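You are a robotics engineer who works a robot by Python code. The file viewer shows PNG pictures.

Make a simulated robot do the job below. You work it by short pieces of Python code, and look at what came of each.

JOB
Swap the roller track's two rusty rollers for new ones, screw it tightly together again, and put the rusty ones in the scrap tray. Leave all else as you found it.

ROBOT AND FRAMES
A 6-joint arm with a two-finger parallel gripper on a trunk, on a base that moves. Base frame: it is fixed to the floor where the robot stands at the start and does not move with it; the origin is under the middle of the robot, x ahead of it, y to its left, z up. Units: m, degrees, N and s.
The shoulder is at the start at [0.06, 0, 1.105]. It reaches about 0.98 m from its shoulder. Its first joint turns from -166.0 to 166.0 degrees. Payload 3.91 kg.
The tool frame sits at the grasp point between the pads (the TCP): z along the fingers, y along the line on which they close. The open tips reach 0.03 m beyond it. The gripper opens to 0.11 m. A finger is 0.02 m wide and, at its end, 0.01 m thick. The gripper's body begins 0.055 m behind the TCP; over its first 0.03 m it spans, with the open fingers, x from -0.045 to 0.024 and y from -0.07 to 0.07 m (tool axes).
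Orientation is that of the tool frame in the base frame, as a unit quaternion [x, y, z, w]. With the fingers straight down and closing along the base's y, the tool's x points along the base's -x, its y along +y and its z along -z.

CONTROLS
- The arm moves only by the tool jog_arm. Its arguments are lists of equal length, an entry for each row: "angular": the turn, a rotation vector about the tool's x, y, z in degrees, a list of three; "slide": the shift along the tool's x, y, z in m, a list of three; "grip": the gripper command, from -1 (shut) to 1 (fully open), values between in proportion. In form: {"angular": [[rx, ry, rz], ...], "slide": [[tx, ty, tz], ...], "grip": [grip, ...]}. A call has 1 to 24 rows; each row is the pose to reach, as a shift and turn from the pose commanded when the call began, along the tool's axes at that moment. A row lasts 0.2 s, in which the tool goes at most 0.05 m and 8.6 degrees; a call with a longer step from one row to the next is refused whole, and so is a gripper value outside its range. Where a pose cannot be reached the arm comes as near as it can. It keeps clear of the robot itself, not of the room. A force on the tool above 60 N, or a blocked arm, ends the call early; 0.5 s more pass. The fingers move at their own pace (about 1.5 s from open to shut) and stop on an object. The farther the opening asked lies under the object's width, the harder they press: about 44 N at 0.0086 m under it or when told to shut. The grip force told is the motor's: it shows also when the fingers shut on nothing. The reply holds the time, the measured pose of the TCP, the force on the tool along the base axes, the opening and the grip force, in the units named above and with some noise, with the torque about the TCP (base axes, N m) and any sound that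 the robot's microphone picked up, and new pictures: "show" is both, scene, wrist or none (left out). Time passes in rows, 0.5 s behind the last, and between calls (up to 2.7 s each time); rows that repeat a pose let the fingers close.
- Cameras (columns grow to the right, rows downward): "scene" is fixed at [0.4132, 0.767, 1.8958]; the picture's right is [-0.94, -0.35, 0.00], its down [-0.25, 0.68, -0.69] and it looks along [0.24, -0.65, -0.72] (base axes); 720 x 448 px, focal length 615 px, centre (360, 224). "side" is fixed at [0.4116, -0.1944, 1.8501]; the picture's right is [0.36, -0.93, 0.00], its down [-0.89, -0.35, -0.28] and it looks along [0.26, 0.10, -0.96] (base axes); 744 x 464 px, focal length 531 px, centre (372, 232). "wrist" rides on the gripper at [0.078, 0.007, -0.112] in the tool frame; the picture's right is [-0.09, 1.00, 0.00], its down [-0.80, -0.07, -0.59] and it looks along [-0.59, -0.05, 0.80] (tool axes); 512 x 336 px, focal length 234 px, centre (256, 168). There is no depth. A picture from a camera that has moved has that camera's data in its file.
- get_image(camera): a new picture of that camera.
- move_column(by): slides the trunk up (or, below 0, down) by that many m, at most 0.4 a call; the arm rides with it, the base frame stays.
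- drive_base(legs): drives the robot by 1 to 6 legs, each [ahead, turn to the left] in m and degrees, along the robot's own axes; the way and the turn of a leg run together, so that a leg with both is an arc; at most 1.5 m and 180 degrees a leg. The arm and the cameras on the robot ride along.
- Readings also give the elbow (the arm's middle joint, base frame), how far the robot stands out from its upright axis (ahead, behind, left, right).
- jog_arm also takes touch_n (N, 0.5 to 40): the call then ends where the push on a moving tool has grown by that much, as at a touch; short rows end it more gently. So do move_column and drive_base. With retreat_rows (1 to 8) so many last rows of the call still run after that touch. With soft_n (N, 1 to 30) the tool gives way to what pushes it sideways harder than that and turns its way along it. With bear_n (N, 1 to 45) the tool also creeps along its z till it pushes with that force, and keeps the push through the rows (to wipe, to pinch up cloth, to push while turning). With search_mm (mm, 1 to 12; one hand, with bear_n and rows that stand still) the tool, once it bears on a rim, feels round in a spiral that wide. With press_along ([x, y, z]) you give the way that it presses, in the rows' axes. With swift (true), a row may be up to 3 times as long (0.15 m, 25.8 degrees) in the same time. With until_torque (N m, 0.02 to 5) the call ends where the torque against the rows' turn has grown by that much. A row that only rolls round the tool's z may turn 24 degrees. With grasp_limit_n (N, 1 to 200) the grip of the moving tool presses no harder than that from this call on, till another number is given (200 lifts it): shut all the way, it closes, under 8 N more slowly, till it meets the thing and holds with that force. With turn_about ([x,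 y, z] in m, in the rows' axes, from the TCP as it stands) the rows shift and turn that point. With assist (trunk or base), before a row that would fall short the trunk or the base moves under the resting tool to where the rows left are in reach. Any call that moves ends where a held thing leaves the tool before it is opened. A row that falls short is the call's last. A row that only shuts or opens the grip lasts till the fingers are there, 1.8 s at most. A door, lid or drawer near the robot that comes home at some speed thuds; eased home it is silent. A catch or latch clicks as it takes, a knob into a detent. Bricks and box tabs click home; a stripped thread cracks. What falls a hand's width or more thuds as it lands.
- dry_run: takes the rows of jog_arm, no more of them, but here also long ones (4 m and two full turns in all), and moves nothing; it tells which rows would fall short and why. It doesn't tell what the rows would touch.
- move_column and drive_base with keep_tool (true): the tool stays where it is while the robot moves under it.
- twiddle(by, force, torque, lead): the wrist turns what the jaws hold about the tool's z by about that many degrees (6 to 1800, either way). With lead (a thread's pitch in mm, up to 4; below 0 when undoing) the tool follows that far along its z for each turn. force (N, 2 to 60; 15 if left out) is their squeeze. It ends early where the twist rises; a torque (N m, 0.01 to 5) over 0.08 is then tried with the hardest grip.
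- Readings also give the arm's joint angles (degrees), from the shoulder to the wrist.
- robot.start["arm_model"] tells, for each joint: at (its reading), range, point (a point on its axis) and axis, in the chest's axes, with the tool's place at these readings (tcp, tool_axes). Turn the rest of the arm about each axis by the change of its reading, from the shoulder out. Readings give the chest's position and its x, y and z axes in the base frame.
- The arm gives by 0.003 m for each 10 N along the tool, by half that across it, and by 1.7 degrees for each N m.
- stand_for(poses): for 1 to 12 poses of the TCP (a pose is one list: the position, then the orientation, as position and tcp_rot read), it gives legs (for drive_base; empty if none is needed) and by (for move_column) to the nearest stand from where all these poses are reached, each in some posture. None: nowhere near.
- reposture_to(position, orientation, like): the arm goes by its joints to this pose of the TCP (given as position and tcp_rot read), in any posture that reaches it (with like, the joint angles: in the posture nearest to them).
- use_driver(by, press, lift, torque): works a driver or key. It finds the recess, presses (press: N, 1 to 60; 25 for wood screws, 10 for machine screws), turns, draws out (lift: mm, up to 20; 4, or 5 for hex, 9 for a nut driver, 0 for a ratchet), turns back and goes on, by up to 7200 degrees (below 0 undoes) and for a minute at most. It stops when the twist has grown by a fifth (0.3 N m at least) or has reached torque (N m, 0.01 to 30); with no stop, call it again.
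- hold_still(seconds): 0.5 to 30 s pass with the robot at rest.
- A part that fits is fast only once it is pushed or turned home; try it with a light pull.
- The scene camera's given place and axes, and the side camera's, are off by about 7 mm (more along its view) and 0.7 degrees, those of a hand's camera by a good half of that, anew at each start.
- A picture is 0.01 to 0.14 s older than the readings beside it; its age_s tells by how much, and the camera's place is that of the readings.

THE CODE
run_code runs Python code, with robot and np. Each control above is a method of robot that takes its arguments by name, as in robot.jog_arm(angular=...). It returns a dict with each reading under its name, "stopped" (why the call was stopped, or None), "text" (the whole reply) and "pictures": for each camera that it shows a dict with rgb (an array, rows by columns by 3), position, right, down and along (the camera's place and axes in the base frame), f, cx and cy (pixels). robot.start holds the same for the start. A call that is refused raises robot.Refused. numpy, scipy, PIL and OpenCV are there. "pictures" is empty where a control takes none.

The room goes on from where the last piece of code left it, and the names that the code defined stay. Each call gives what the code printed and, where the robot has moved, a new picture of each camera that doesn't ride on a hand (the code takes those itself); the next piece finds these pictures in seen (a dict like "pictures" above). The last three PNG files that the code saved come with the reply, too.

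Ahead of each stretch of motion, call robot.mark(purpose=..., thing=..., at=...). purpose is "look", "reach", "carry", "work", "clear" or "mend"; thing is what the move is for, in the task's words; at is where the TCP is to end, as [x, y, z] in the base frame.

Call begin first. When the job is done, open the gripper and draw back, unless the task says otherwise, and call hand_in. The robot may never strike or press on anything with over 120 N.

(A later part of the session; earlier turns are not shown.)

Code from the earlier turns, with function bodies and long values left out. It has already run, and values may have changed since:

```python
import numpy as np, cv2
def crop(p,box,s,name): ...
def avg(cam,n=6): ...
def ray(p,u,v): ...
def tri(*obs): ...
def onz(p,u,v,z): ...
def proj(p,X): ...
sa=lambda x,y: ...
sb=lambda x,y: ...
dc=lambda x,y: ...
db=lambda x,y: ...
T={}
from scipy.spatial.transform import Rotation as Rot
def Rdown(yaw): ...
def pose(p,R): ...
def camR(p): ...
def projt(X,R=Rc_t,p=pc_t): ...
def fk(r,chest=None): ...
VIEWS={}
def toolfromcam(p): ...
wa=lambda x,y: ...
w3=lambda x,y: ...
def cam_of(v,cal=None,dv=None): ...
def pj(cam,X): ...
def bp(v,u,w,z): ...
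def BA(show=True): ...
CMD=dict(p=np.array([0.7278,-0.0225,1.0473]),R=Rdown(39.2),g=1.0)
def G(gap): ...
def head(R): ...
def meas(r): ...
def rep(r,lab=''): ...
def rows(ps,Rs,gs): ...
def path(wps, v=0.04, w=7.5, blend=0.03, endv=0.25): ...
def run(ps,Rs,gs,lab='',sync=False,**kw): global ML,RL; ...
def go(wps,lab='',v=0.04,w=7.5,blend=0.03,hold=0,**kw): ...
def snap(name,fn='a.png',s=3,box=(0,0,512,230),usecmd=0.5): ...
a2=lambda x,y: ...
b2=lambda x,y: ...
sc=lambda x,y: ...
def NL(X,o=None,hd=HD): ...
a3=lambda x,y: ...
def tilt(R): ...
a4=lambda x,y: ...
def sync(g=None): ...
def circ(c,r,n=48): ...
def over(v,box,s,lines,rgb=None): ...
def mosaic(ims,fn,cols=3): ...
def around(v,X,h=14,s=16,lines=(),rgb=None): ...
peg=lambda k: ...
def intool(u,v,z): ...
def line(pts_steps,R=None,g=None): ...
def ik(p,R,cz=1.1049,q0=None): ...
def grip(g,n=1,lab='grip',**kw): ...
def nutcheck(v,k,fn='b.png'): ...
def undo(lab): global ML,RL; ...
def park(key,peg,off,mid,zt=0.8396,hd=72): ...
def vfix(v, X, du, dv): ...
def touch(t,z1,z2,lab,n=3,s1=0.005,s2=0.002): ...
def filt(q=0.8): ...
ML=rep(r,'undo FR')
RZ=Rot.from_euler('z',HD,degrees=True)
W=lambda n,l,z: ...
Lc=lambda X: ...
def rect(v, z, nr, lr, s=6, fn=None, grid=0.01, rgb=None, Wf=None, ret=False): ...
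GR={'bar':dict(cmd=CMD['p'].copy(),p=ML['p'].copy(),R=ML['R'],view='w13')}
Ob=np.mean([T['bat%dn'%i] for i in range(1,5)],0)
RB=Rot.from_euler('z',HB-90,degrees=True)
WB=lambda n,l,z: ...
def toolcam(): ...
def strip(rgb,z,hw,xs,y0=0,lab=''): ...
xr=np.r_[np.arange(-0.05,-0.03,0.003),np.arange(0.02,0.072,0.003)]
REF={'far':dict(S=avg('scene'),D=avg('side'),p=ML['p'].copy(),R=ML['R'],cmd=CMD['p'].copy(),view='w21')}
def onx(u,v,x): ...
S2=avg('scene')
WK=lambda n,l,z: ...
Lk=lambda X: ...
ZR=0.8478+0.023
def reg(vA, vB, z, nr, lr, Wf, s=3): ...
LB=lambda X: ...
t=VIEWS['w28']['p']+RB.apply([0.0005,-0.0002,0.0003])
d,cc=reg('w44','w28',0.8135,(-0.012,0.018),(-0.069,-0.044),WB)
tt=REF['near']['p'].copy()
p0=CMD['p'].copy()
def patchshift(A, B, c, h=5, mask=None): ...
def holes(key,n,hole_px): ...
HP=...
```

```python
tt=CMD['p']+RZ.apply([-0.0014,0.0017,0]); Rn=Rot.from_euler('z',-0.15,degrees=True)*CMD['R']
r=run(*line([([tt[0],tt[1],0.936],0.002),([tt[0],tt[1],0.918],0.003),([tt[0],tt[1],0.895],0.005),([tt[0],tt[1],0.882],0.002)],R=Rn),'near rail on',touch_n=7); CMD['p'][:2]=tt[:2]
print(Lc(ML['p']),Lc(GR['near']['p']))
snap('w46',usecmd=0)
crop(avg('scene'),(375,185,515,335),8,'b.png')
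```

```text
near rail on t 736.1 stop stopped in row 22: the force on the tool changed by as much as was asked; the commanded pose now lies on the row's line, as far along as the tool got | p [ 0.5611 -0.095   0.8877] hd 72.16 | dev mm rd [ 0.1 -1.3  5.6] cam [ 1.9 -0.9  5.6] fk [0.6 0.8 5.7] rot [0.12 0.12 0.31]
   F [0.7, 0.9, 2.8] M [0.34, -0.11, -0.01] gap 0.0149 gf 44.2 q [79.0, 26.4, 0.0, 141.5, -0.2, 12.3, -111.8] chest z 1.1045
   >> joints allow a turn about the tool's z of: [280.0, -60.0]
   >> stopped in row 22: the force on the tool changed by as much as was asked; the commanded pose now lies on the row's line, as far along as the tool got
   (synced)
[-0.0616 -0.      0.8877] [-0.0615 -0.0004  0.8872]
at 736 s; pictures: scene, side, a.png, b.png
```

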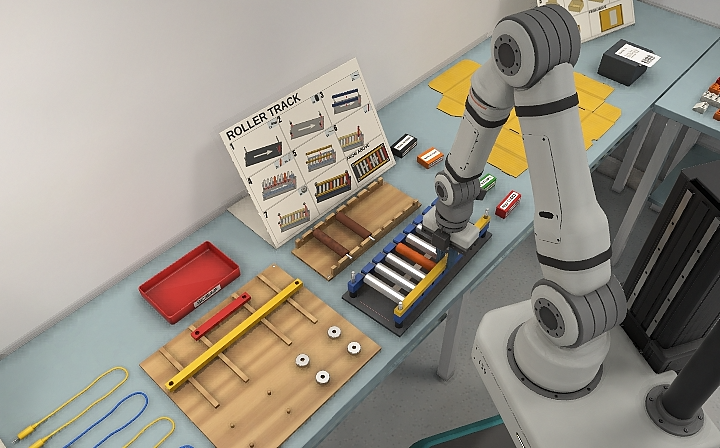

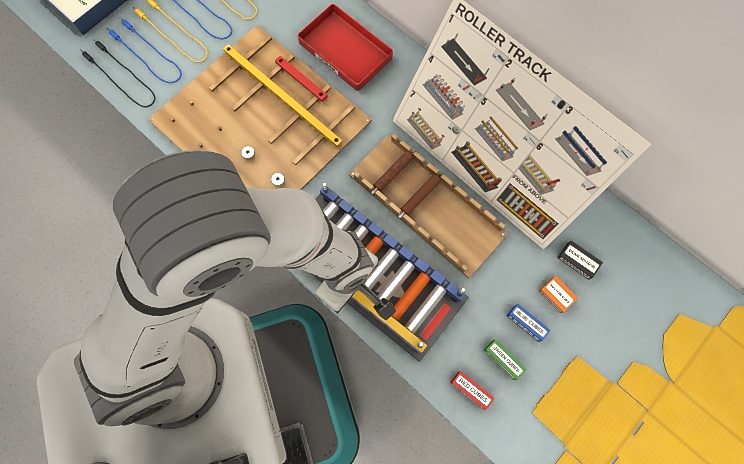

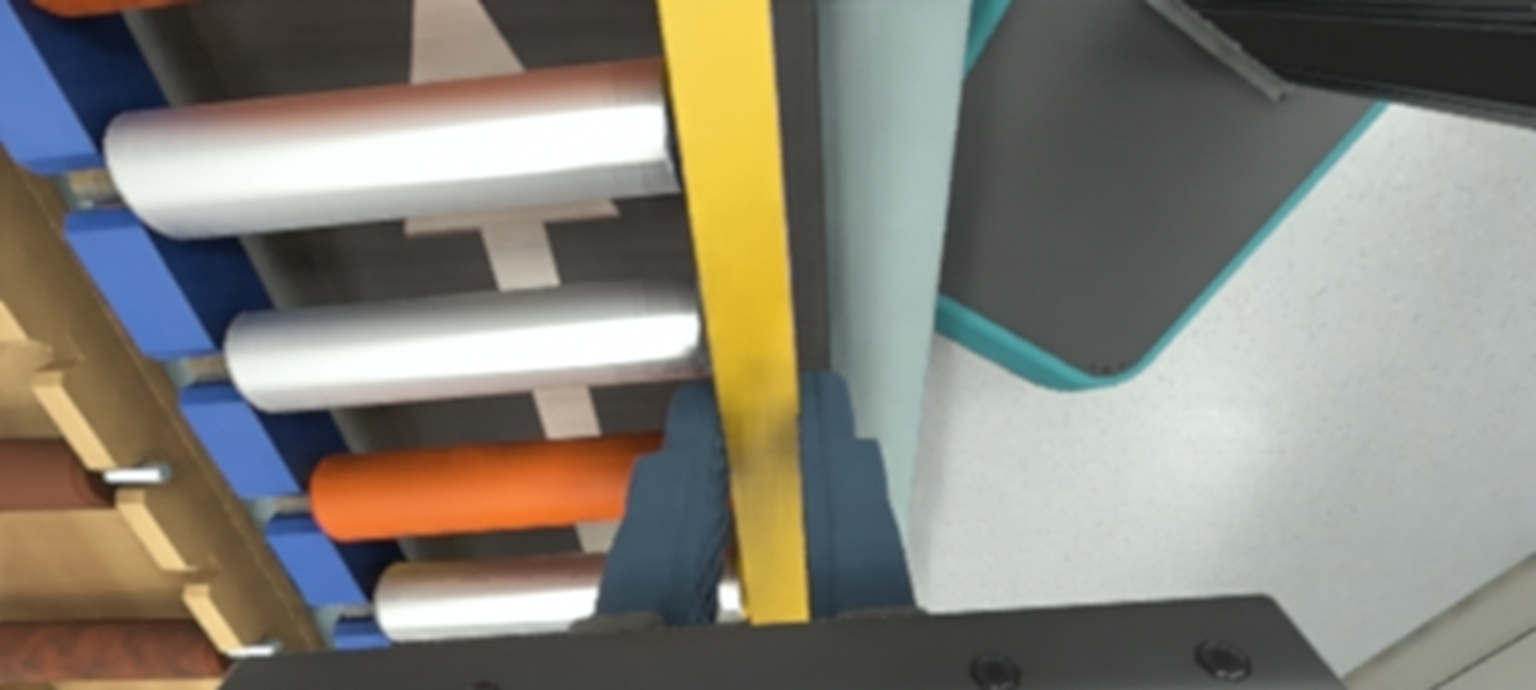

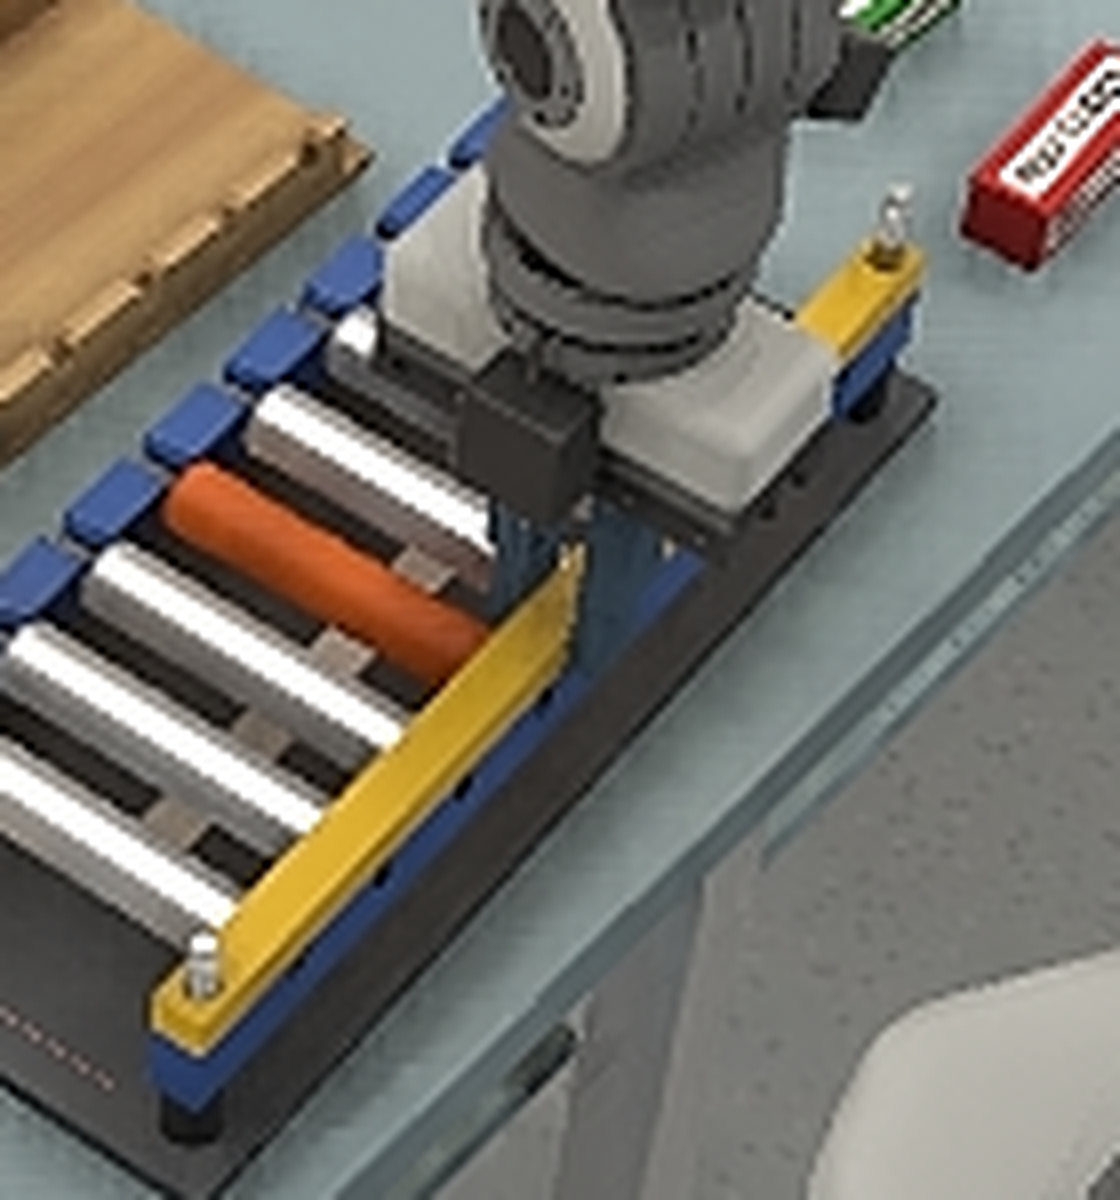

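```python
robot.mark(purpose='clear',thing='near yellow rail',at=CMD['p'].tolist()); grip(G(0.028))
t=VIEWS['w23']['p'].copy(); print(t,head(VIEWS['w23']['R']))
robot.mark(purpose='reach',thing='far yellow rail',at=t.tolist())
p0=CMD['p'].copy()
r=go([(p0+[0,0,0.035],None,None),(p0+[0.05,0.04,0.068],None,None),([0.80,0.11,0.95],Rdown(69.5),None),(t+[-0.008,-0.012,0.06],Rdown(68.6),None),(t+[0,0,0.025],None,None)],'over far rail',v=0.04,blend=0.02); filt()
snap('w47',usecmd=1)
k=strip(VIEWS['w47']['rgb'],0.0205+CMD['p'][2]-t[2],0.008,np.arange(-0.06,0.072,0.004))
d,cc=reg('w47','w23',0.8135,(-0.012,0.06),(-0.069,-0.044),WB); print(d,cc)
```

```text
grip t 736.6 stop None | p [ 0.5612 -0.0951  0.8875] hd 72.15 | dev mm rd [ 0.  -1.3 -0.3] cam [ 1.8 -0.9 -0.1] fk [0.9 0.5 0.1] rot [0.09 0.1  0.3 ]
   F [-0.07, 0.01, 0.14] M [-0.03, -0.02, 0.02] gap 0.0279 gf 0.0 q [79.0, 26.4, 0.0, 141.5, -0.3, 12.2, -111.7] chest z 1.1045
   >> joints allow a turn about the tool's z of: [280.0, -60.0]
[0.9104 0.2073 0.8484] 68.82928437745824
over far rail t 740.1 stop None | p [0.9106 0.2082 0.8729] hd 68.71 | dev mm rd [-0.1  0.5 -1.1] cam [ 1.1  0.6 -0.3] fk [-0.1  1.7  0.3] rot [-0.29  0.17  0.11]
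   F [0.2, -0.4, 0.0] M [0.03, 0.0, 0.0] gap 0.0279 gf 0.1 q [30.2, 50.6, 0.0, 87.7, -0.4, 41.9, -59.4] chest z 1.1045
   >> joints allow a turn about the tool's z of: [230.0, -110.0]
 y0 -1.19 mm, slope -0.04 deg (-0.09, 0.01), width 15.99
[7.58 0.07] 0.932
at 740 s; pictures: scene, side, a.png
```

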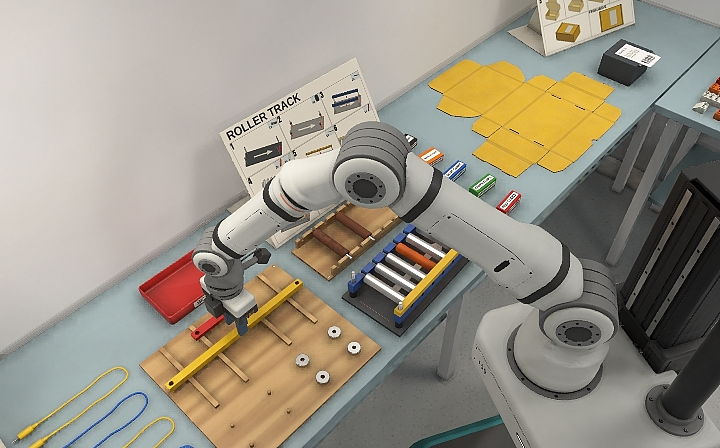

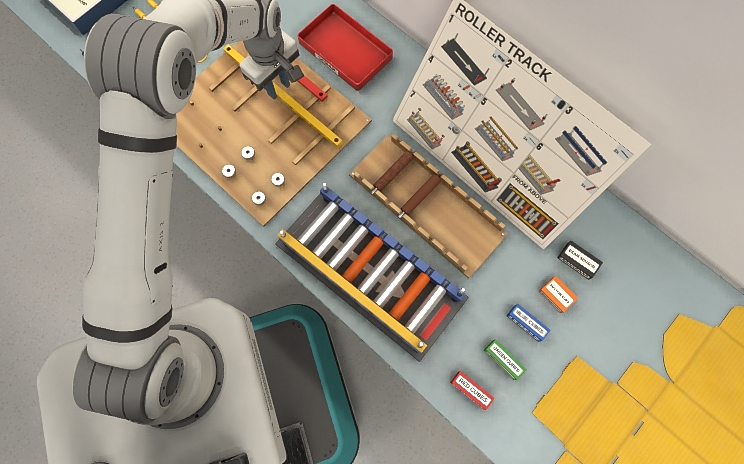

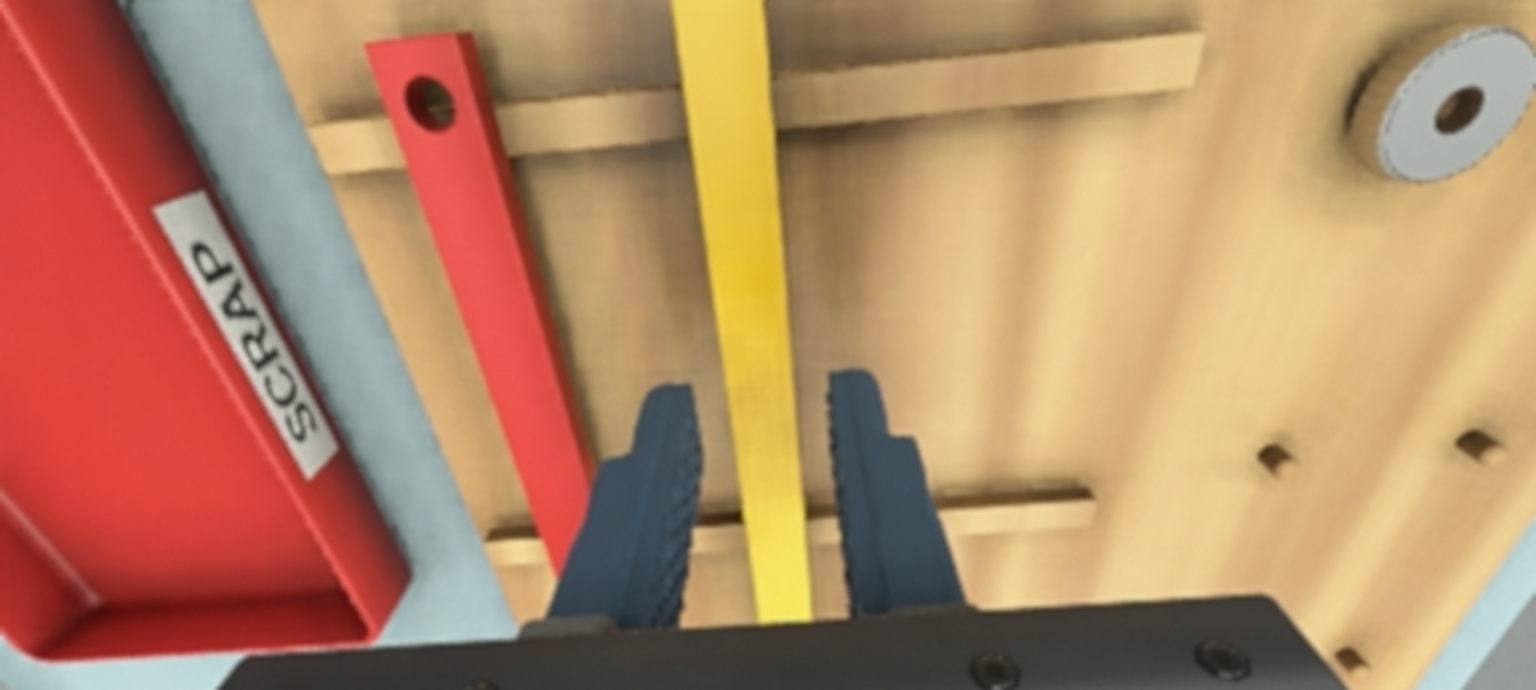

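```python
t=VIEWS['w23']['p']+RB.apply([0.0004,0.0,0.0])
r=go([(t,Rot.from_rotvec(RB.apply([np.radians(0.15),0,0]))*CMD['R'],None)],'at far rail',v=0.015); filt(0.4)
snap('w48',fn=None,usecmd=1); strip(VIEWS['w48']['rgb'],0.0205,0.008,xr)
d,cc=reg('w48','w23',0.8135,(-0.012,0.018),(-0.069,-0.044),WB); print(d,cc,'tool against release place, mm',(LB(VIEWS['w48']['p'])-LB(VIEWS['w23']['p']))*1e3-[d[0],d[1],0])
r=grip(-1,1,'grip rail',grasp_limit_n=200)
tt=REF['far']['p'].copy()
robot.mark(purpose='carry',thing='far yellow rail',at=GR['far']['p'].tolist())
p0=CMD['p'].copy()
r=go([(p0+[0,0,0.045],None,None),(p0+[-0.025,-0.035,0.095],None,None),(tt+[0.03,0.035,0.018],Rdown(72.0),None),(tt+[0,0,0.008],None,None),(tt,None,None)],'rail over studs',v=0.033,blend=0.018); filt()
snap('w49',usecmd=1); strip(VIEWS['w49']['rgb'],0.0205,0.008,xr)
Sn,Dn=holes('far',0.062,HP['far'])
print('tool against ref',(Lc(ML['p'])-Lc(REF['far']['p']))*1e3,head(ML['R'])-head(REF['far']['R']),tilt(ML['R']),tilt(REF['far']['R']))
print('wrist reg',reg('w49','w21',0.8478,(-0.02,0.045),(-0.035,0.0),W),reg('w49','w21',0.829,(0.10,0.14),(-0.075,0.0),W),(Lc(VIEWS['w49']['p'])-Lc(VIEWS['w21']['p']))*1e3)
```

```text
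at far rail t 741.2 stop None | p [0.91   0.2064 0.8477] hd 68.74 | dev mm rd [-0.8 -0.8 -1.4] cam [-0.2 -1.1  0.7] fk [-1.2 -0.2 -0.6] rot [ 0.3  -0.05  0.14]
   F [1.2, 0.3, -0.5] M [-0.01, 0.02, -0.03] gap 0.0279 gf 0.2 q [30.6, 53.0, 0.0, 87.8, 0.6, 39.1, -60.5] chest z 1.1045
   >> joints allow a turn about the tool's z of: [230.0, -110.0]
 y0 -0.20 mm, slope -0.04 deg (-0.13, 0.05), width 16.03
[-0.02 -0.08] 0.986 tool against release place, mm [ 0.1032 -0.5091 -0.441 ]
grip rail t 741.9 stop None | p [0.9103 0.2065 0.8477] hd 68.74 | dev mm rd [-0.2 -0.4 -1.1] cam [ 0.4 -0.7  0.9] fk [0.2 0.3 0.3] rot [ 0.3  -0.08  0.14]
   F [0.26, 0.06, -0.19] M [-0.06, 0.02, 0.01] gap 0.0149 gf 44.3 q [30.6, 53.0, 0.0, 87.7, 0.6, 39.1, -60.5] chest z 1.1045
   >> joints allow a turn about the tool's z of: [230.0, -110.0]
rail over studs t 745.7 stop None | p [ 0.6801 -0.1321  0.9409] hd 71.91 | dev mm rd [ 2.   0.8 -0.6] cam [ 1.6 -1.1 -0. ] fk [1.  0.3 0.9] rot [-0.02  0.14 -0.09]
   F [-0.2, -0.9, -0.9] M [0.01, 0.0, 0.01] gap 0.0149 gf 44.0 q [73.0, 27.5, 0.0, 121.0, -0.1, 31.6, -105.5] chest z 1.1045
   >> joints allow a turn about the tool's z of: [270.0, -60.0]
 y0 -0.01 mm, slope -0.03 deg (-0.19, 0.13), width 16.09
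L S px [-0.86 -0.14] match 0.970 -> n,l mm [1.6  0.86]
R S px [-0.32 -0.66] match 0.939 -> n,l mm [ 1.84 -1.4 ]
R D px [ 0.11 -0.8 ] match 0.943 -> n,l mm [1.28 0.69]
R 3d [0.7  0.73 2.23]
tool against ref [1.4205 0.707  0.034 ] -0.29103013970559743 [-0.14 -0.02] [-0.08  0.01]
wrist reg (array([0.2 , 0.14], dtype=float32), 0.991) (array([0.07, 0.34], dtype=float32), 0.978) [1.4518 0.37   0.5974]
at 746 s; pictures: scene, side, a.png
```

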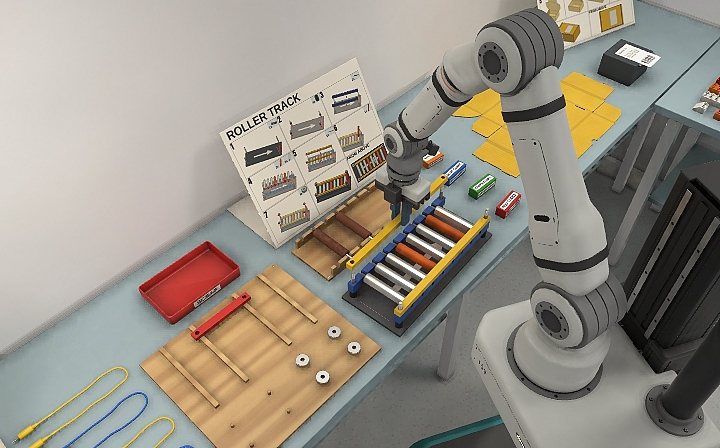

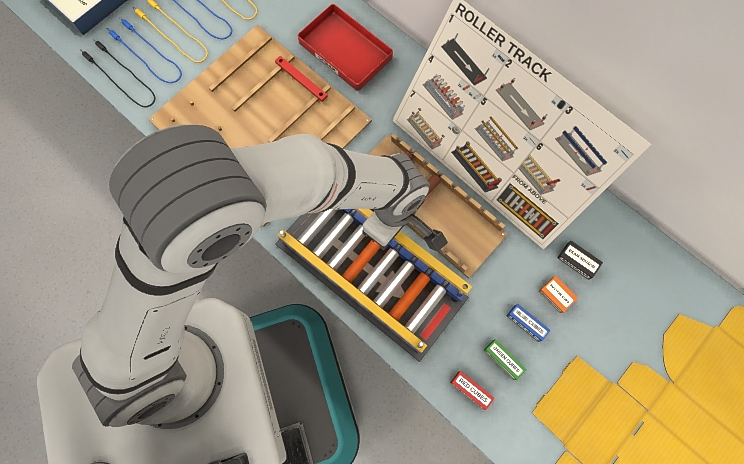

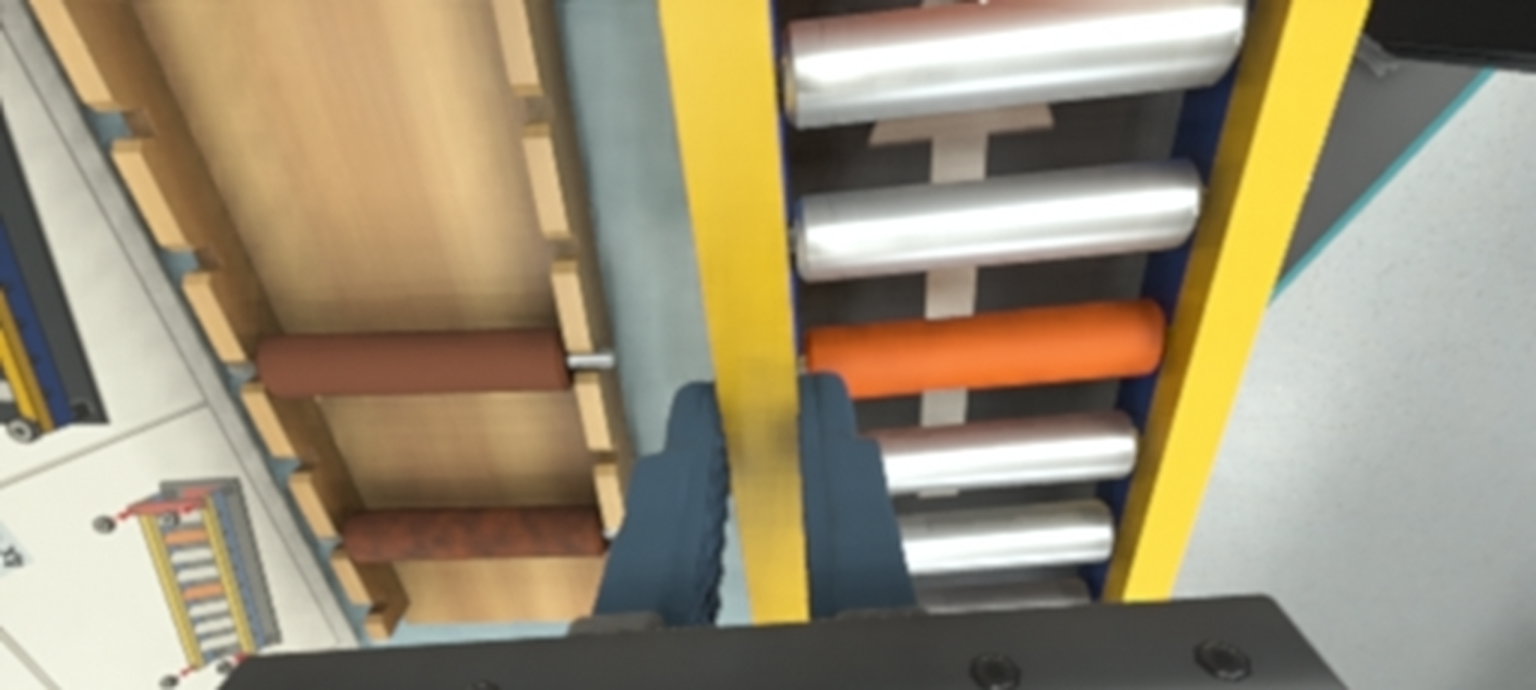

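```python
tt=CMD['p']+RZ.apply([-0.0012,-0.0006,0]); Rn=Rot.from_rotvec(RZ.apply([np.radians(0.25),0,0]))*Rot.from_euler('z',0.12,degrees=True)*CMD['R']
r=run(*line([([tt[0],tt[1],0.936],0.002),([tt[0],tt[1],0.918],0.003),([tt[0],tt[1],0.895],0.005),([tt[0],tt[1],0.882],0.002)],R=Rn),'far rail on',touch_n=7); CMD['p'][:2]=tt[:2]
print(Lc(ML['p']),Lc(GR['far']['p']))
snap('w50',usecmd=0)
crop(avg('scene'),(335,160,475,310),8,'b.png')
```

```text
far rail on t 749.7 stop stopped in row 18: the force on the tool changed by as much as was asked; the commanded pose now lies on the row's line, as far along as the tool got | p [ 0.6781 -0.1329  0.8957] hd 72.09 | dev mm rd [-0.4 -0.7 13.6] cam [-0.7 -1.1 13.3] fk [-0.4 -0.2 14.1] rot [ 0.9  -0.34 -0.03]
   F [-0.7, -2.1, 0.7] M [0.36, -0.13, -0.03] gap 0.0149 gf 44.2 q [73.7, 33.2, 0.0, 121.4, 2.6, 25.7, -108.9] chest z 1.1045
   >> joints allow a turn about the tool's z of: [280.0, -60.0]
   >> stopped in row 18: the force on the tool changed by as much as was asked; the commanded pose now lies on the row's line, as far along as the tool got
   (synced)
[ 0.0613 -0.0002  0.8957] [0.0609 0.0012 0.8875]
at 750 s; pictures: scene, side, a.png, b.png
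```

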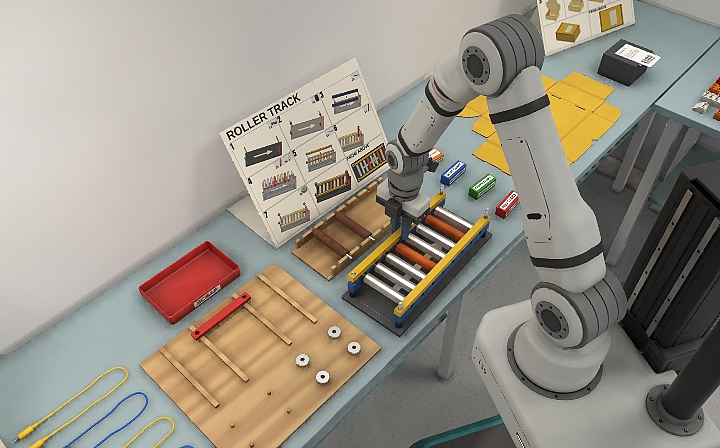

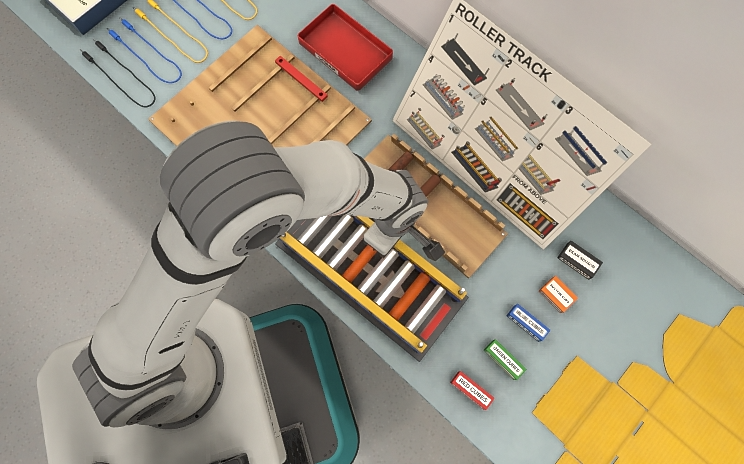

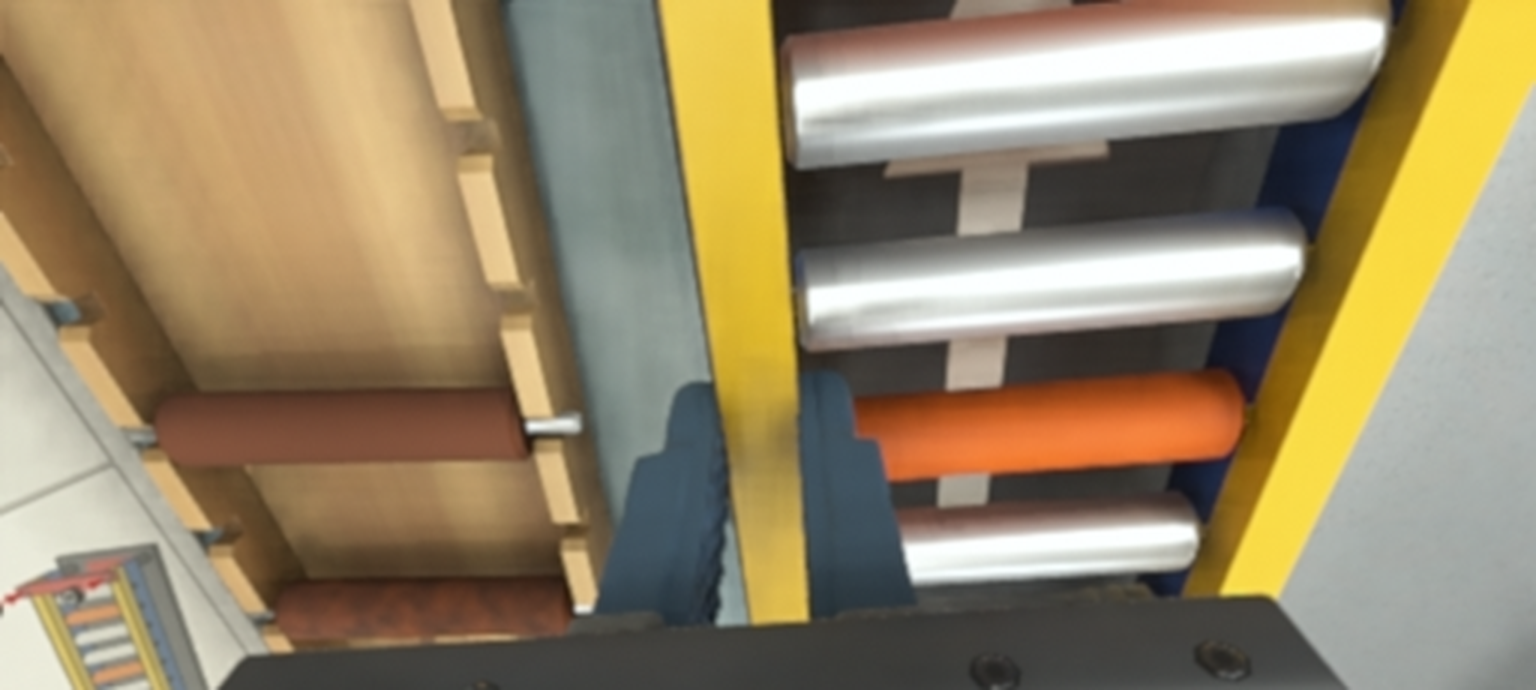

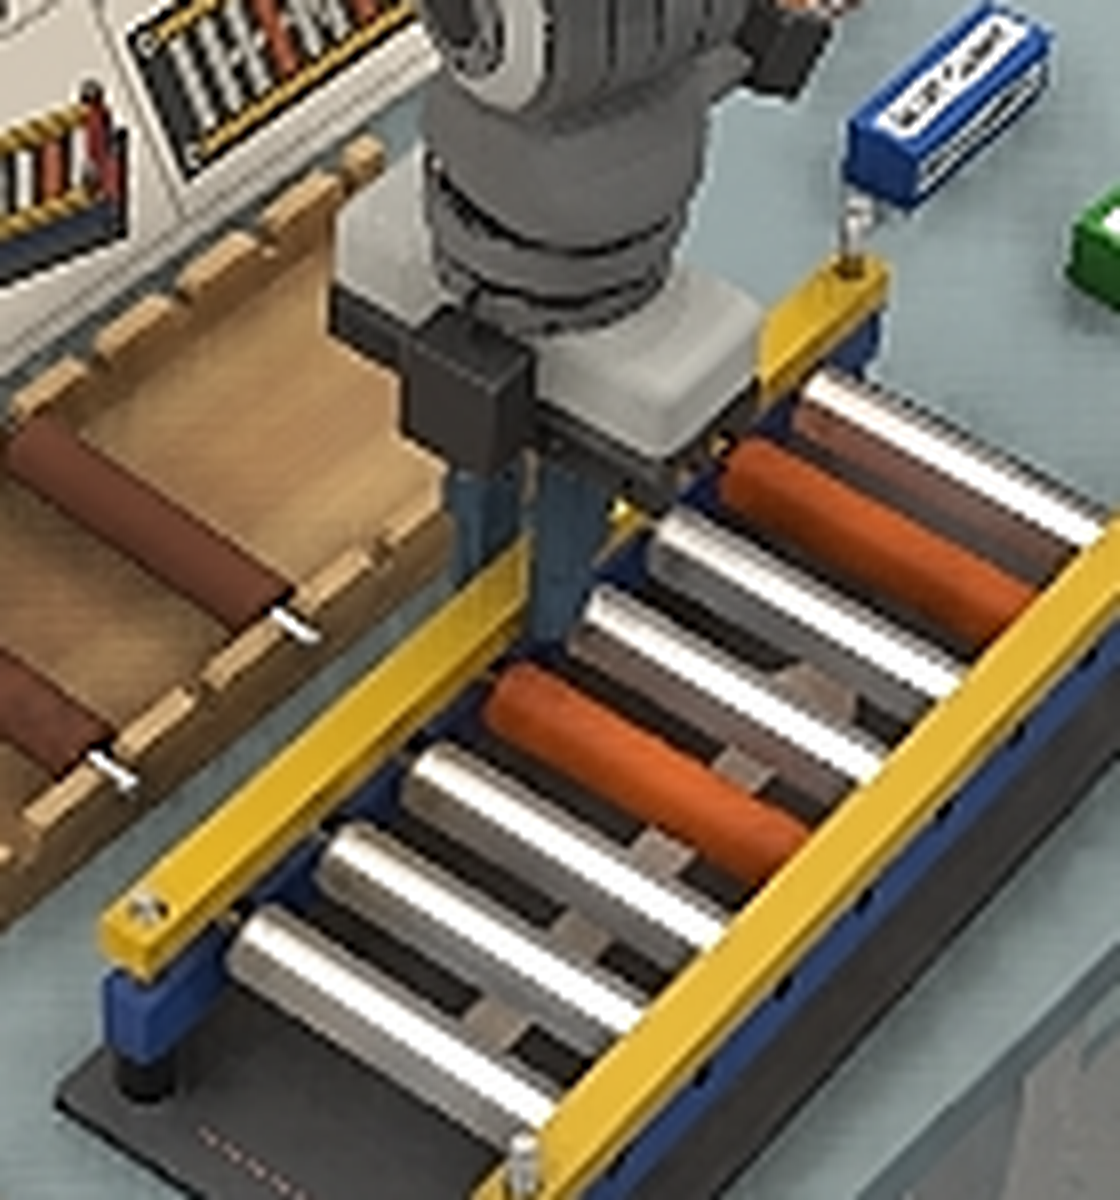

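```python
print('cmd local',Lc(CMD['p']),'cmd tilt',tilt(CMD['R']),'meas tilt',tilt(ML['R']))
tt=CMD['p']+RZ.apply([0.0,-0.0007,0]); Rn=Rot.from_rotvec(RZ.apply([np.radians(-0.4),0,0]))*CMD['R']
r=run(*line([([tt[0],tt[1],0.8955],0.002),([tt[0],tt[1],0.883],0.0015)],R=Rn),'far rail on',touch_n=7); CMD['p'][:2]=tt[:2]
print(Lc(ML['p']),Lc(GR['far']['p']),tilt(ML['R']))
crop(avg('scene'),(335,160,475,310),8,'b.png')
```

```text
cmd local [0.0616 0.0005 0.8957] cmd tilt [0.08 0.24] meas tilt [0.42 1.13]
far rail on t 751.3 stop stopped in row 5: the force on the tool changed by as much as was asked; the commanded pose now lies on the row's line, as far along as the tool got | p [ 0.6783 -0.1328  0.8949] hd 72.16 | dev mm rd [-0.2  0.1 11.9] cam [ 0.8  0.2 11.7] fk [-0.3  0.2 12. ] rot [ 0.33 -0.1   0.04]
   F [0.5, 0.1, 0.1] M [0.01, -0.01, -0.02] gap 0.0149 gf 43.6 q [73.3, 33.3, 0.0, 121.5, 0.4, 25.3, -106.5] chest z 1.1044
   >> joints allow a turn about the tool's z of: [280.0, -60.0]
   >> stopped in row 5: the force on the tool changed by as much as was asked; the commanded pose now lies on the row's line, as far along as the tool got
   (synced)
[ 0.0615 -0.0001  0.8949] [0.0609 0.0012 0.8875] [0.06 0.19]
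at 751 s; pictures: scene, side, b.png
```

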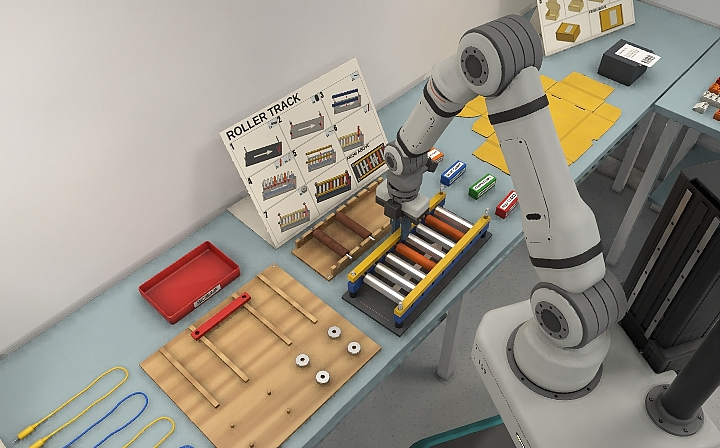

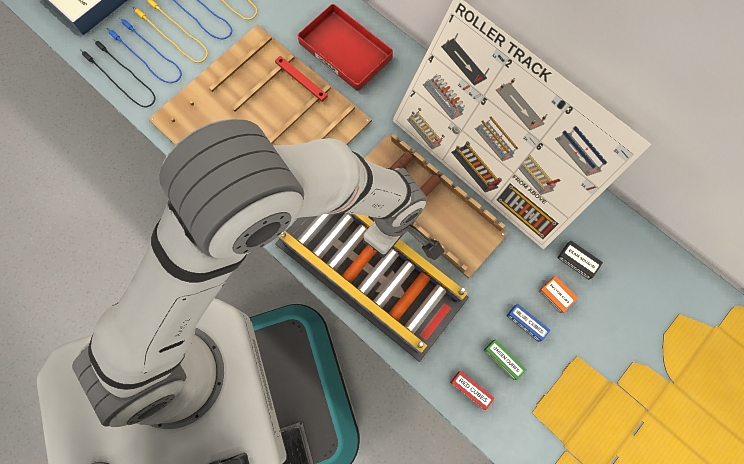

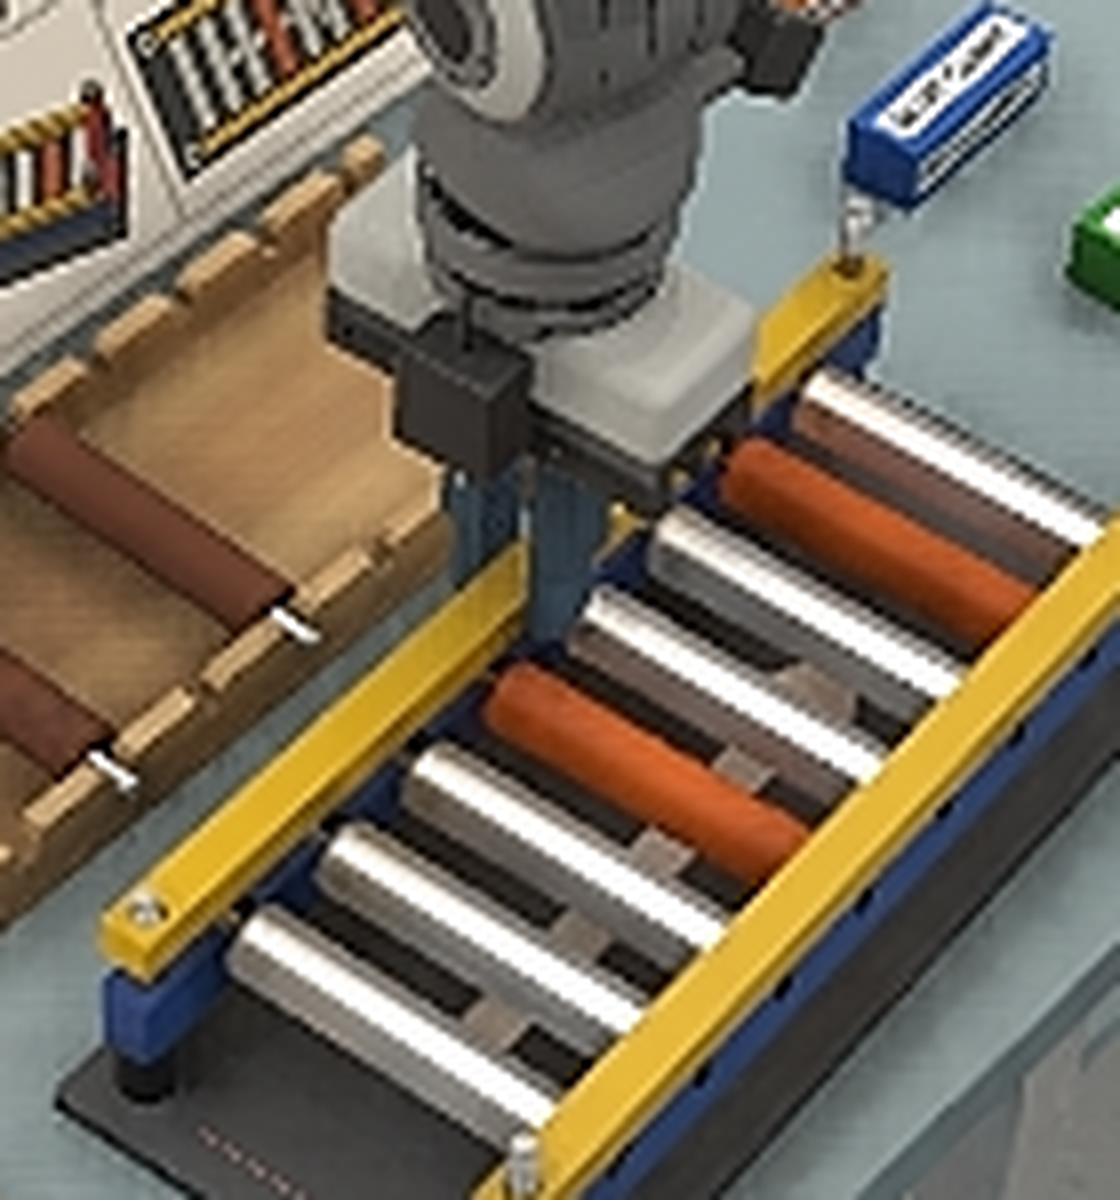

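```python
Sn=avg('scene',12); snap('w51',fn=None,usecmd=0)
sFL=T['nutFL']*[1,1,0]; sFR=T['nutFR']*[1,1,0]
def railend(l,zt,n=0.062,sg=1):
    c=[W(n+a,l+sg*b,zt) for a,b in((-.008,-.02),(-.008,.0095),(.008,.0095),(.008,-.02))]
    return [np.array(c),circ(W(n,l,zt),.0046),np.array([W(n-.008,l+sg*.0095,zt),W(n-.008,l+sg*.0095,zt-.0135),W(n-.008,l-sg*.02,zt-.0135)])]
ims=[around('S',sFL+[0,0,.875],14,20,railend(0.1651,0.882)+[circ(sFL+[0,0,.8865],.003)],rgb=Sn['rgb']),around('S',sFL+[0,0,.875],14,20,[],rgb=Sn['rgb']),
around('S',sFR+[0,0,.875],14,20,railend(-0.1654,0.867,sg=-1)+[circ(sFR+[0,0,.895],.003)],rgb=Sn['rgb']),around('S',sFL+[0,0,.875],14,20,railend(0.1651,0.867)+[circ(sFL+[0,0,.8865],.003)],rgb=S2['rgb'])]
mosaic(ims,'a.png',2)
crop(VIEWS['w36']['rgb'],(375,0,470,55),14,'b.png')
crop(VIEWS['w41']['rgb'],(0,25,75,85),14,'c.png')
strip(VIEWS['w51']['rgb'],0.0205,0.008,xr)
```

```text
y0 -0.13 mm, slope 0.20 deg (0.25, 0.16), width 16.21
at 751 s; pictures: a.png, b.png, c.png
```

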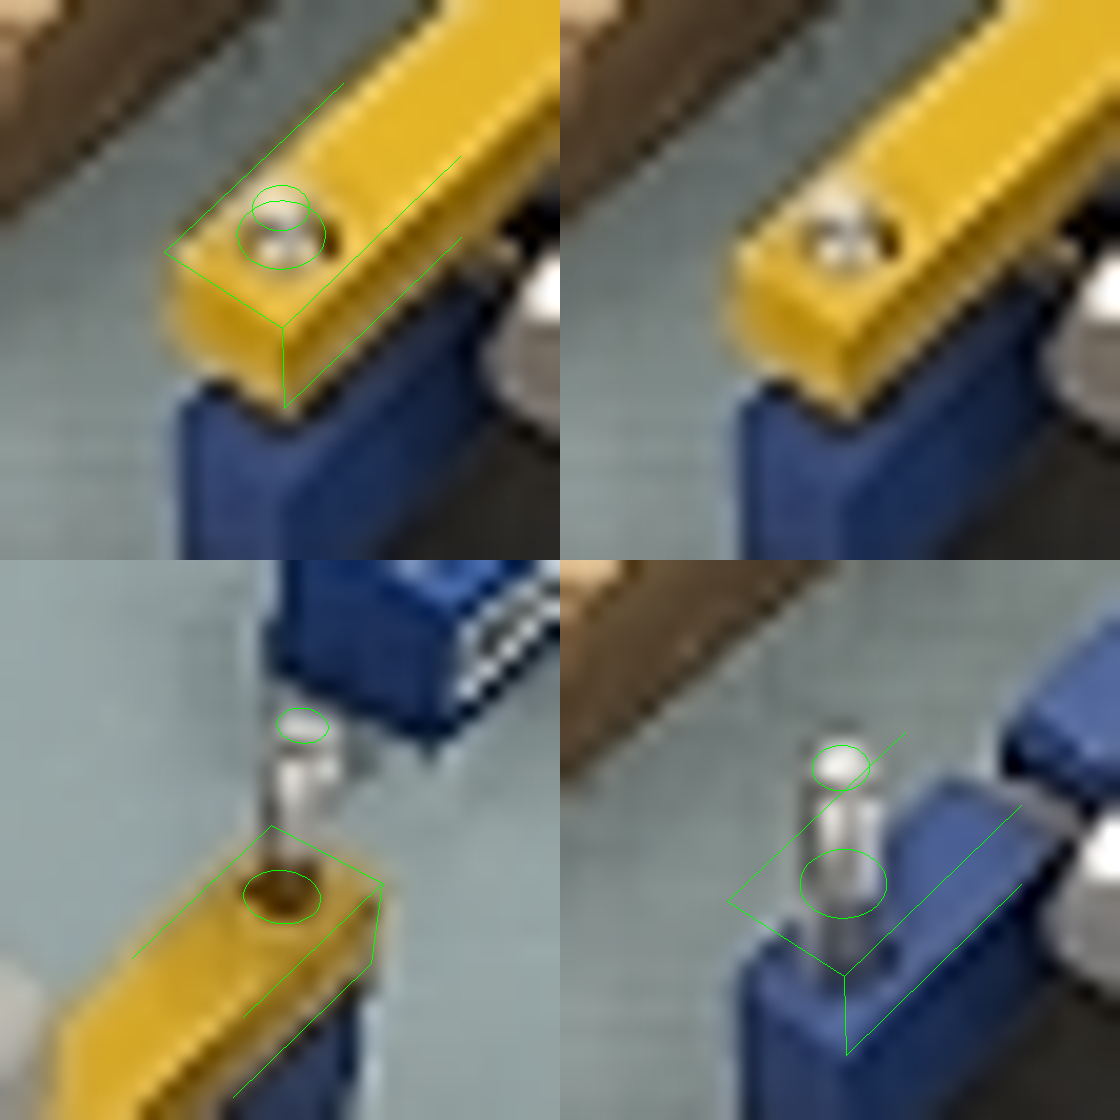

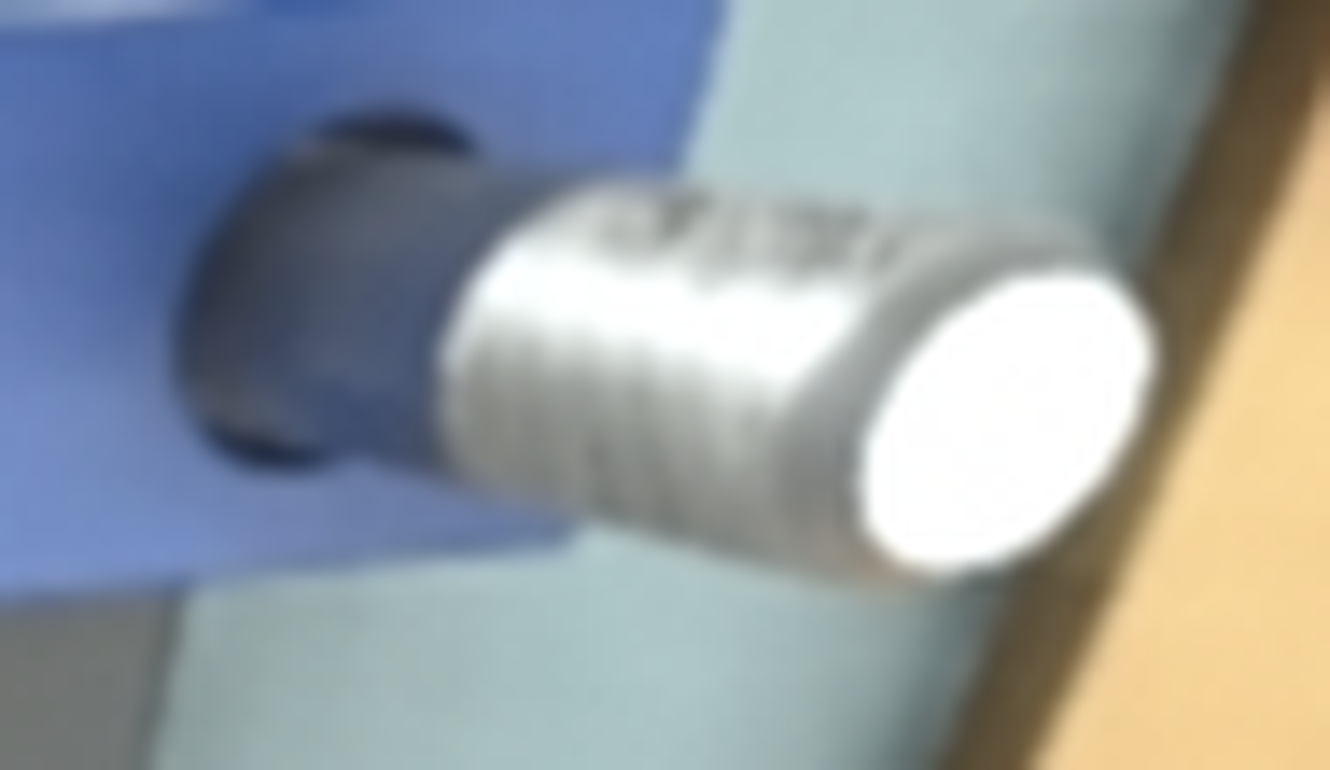

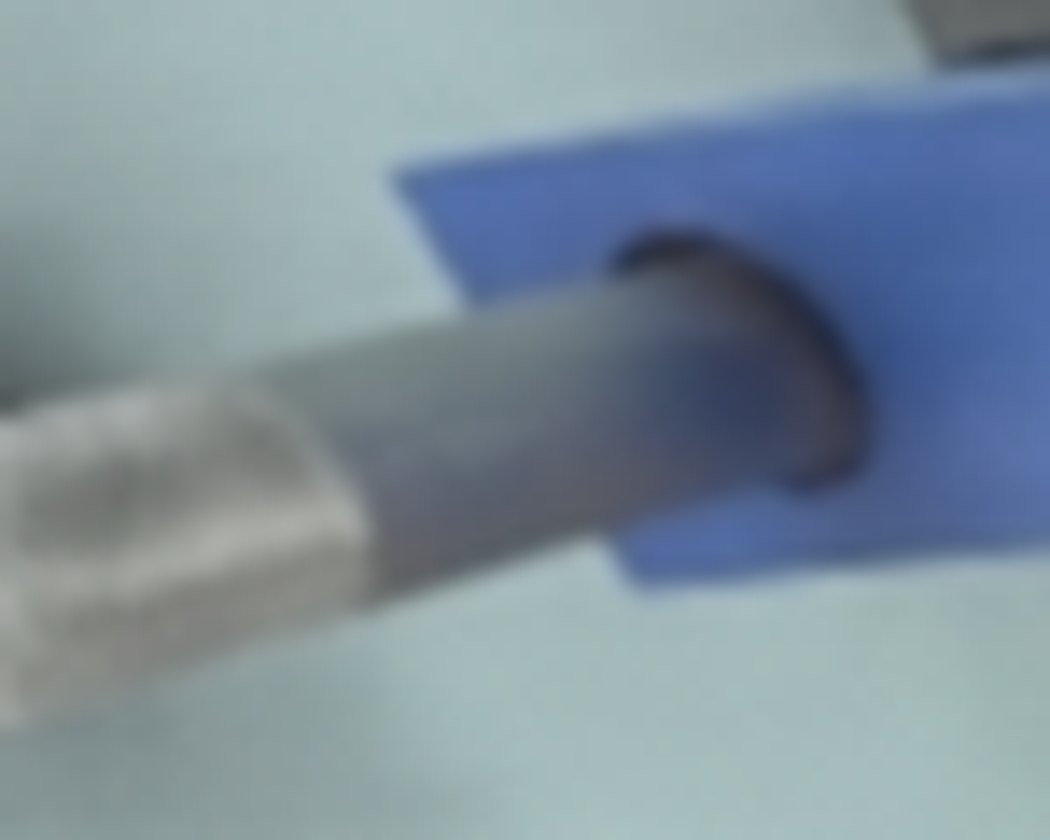

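```python
robot.mark(purpose='mend',thing='far yellow rail',at=GR['far']['p'].tolist())
print(Lc(CMD['p']))
tt=CMD['p']+RZ.apply([0.0005,0.0016,0]); Rn=Rot.from_euler('z',-0.12,degrees=True)*CMD['R']
r=run(*line([([tt[0],tt[1],0.8955],0.001),([tt[0],tt[1],0.883],0.0015)],R=Rn),'far rail on',touch_n=8); CMD['p'][:2]=tt[:2]
print(Lc(ML['p']),Lc(GR['far']['p']),tilt(ML['R']))
Sn=avg('scene',12)
mosaic([around('S',sFL+[0,0,.875],14,20,railend(0.1651,0.867)+[circ(sFL+[0,0,.8865],.003)],rgb=Sn['rgb']),around('S',sFR+[0,0,.875],14,20,railend(-0.1654,0.867,sg=-1),rgb=Sn['rgb'])],'a.png',2)
```

```text
[ 0.0616 -0.0002  0.8949]
far rail on t 753.8 stop stopped in row 10: the force on the tool changed by as much as was asked; the commanded pose now lies on the row's line, as far along as the tool got | p [ 0.6786 -0.1322  0.8877] hd 72.09 | dev mm rd [-0.5 -0.9  4.2] cam [ 0.3 -0.7  5.8] fk [-1.5 -0.3  4.8] rot [-0.58  0.11  0.09]
   F [-0.1, -0.3, 1.9] M [-0.32, 0.15, 0.03] gap 0.0149 gf 44.1 q [72.8, 34.1, 0.0, 121.8, -1.8, 23.9, -104.0] chest z 1.1045
   >> joints allow a turn about the tool's z of: [270.0, -60.0]
   >> stopped in row 10: the force on the tool changed by as much as was asked; the commanded pose now lies on the row's line, as far along as the tool got
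   (synced)
[0.0616 0.0006 0.8877] [0.0609 0.0012 0.8875] [-0.16 -0.72]
at 754 s; pictures: scene, side, a.png
```

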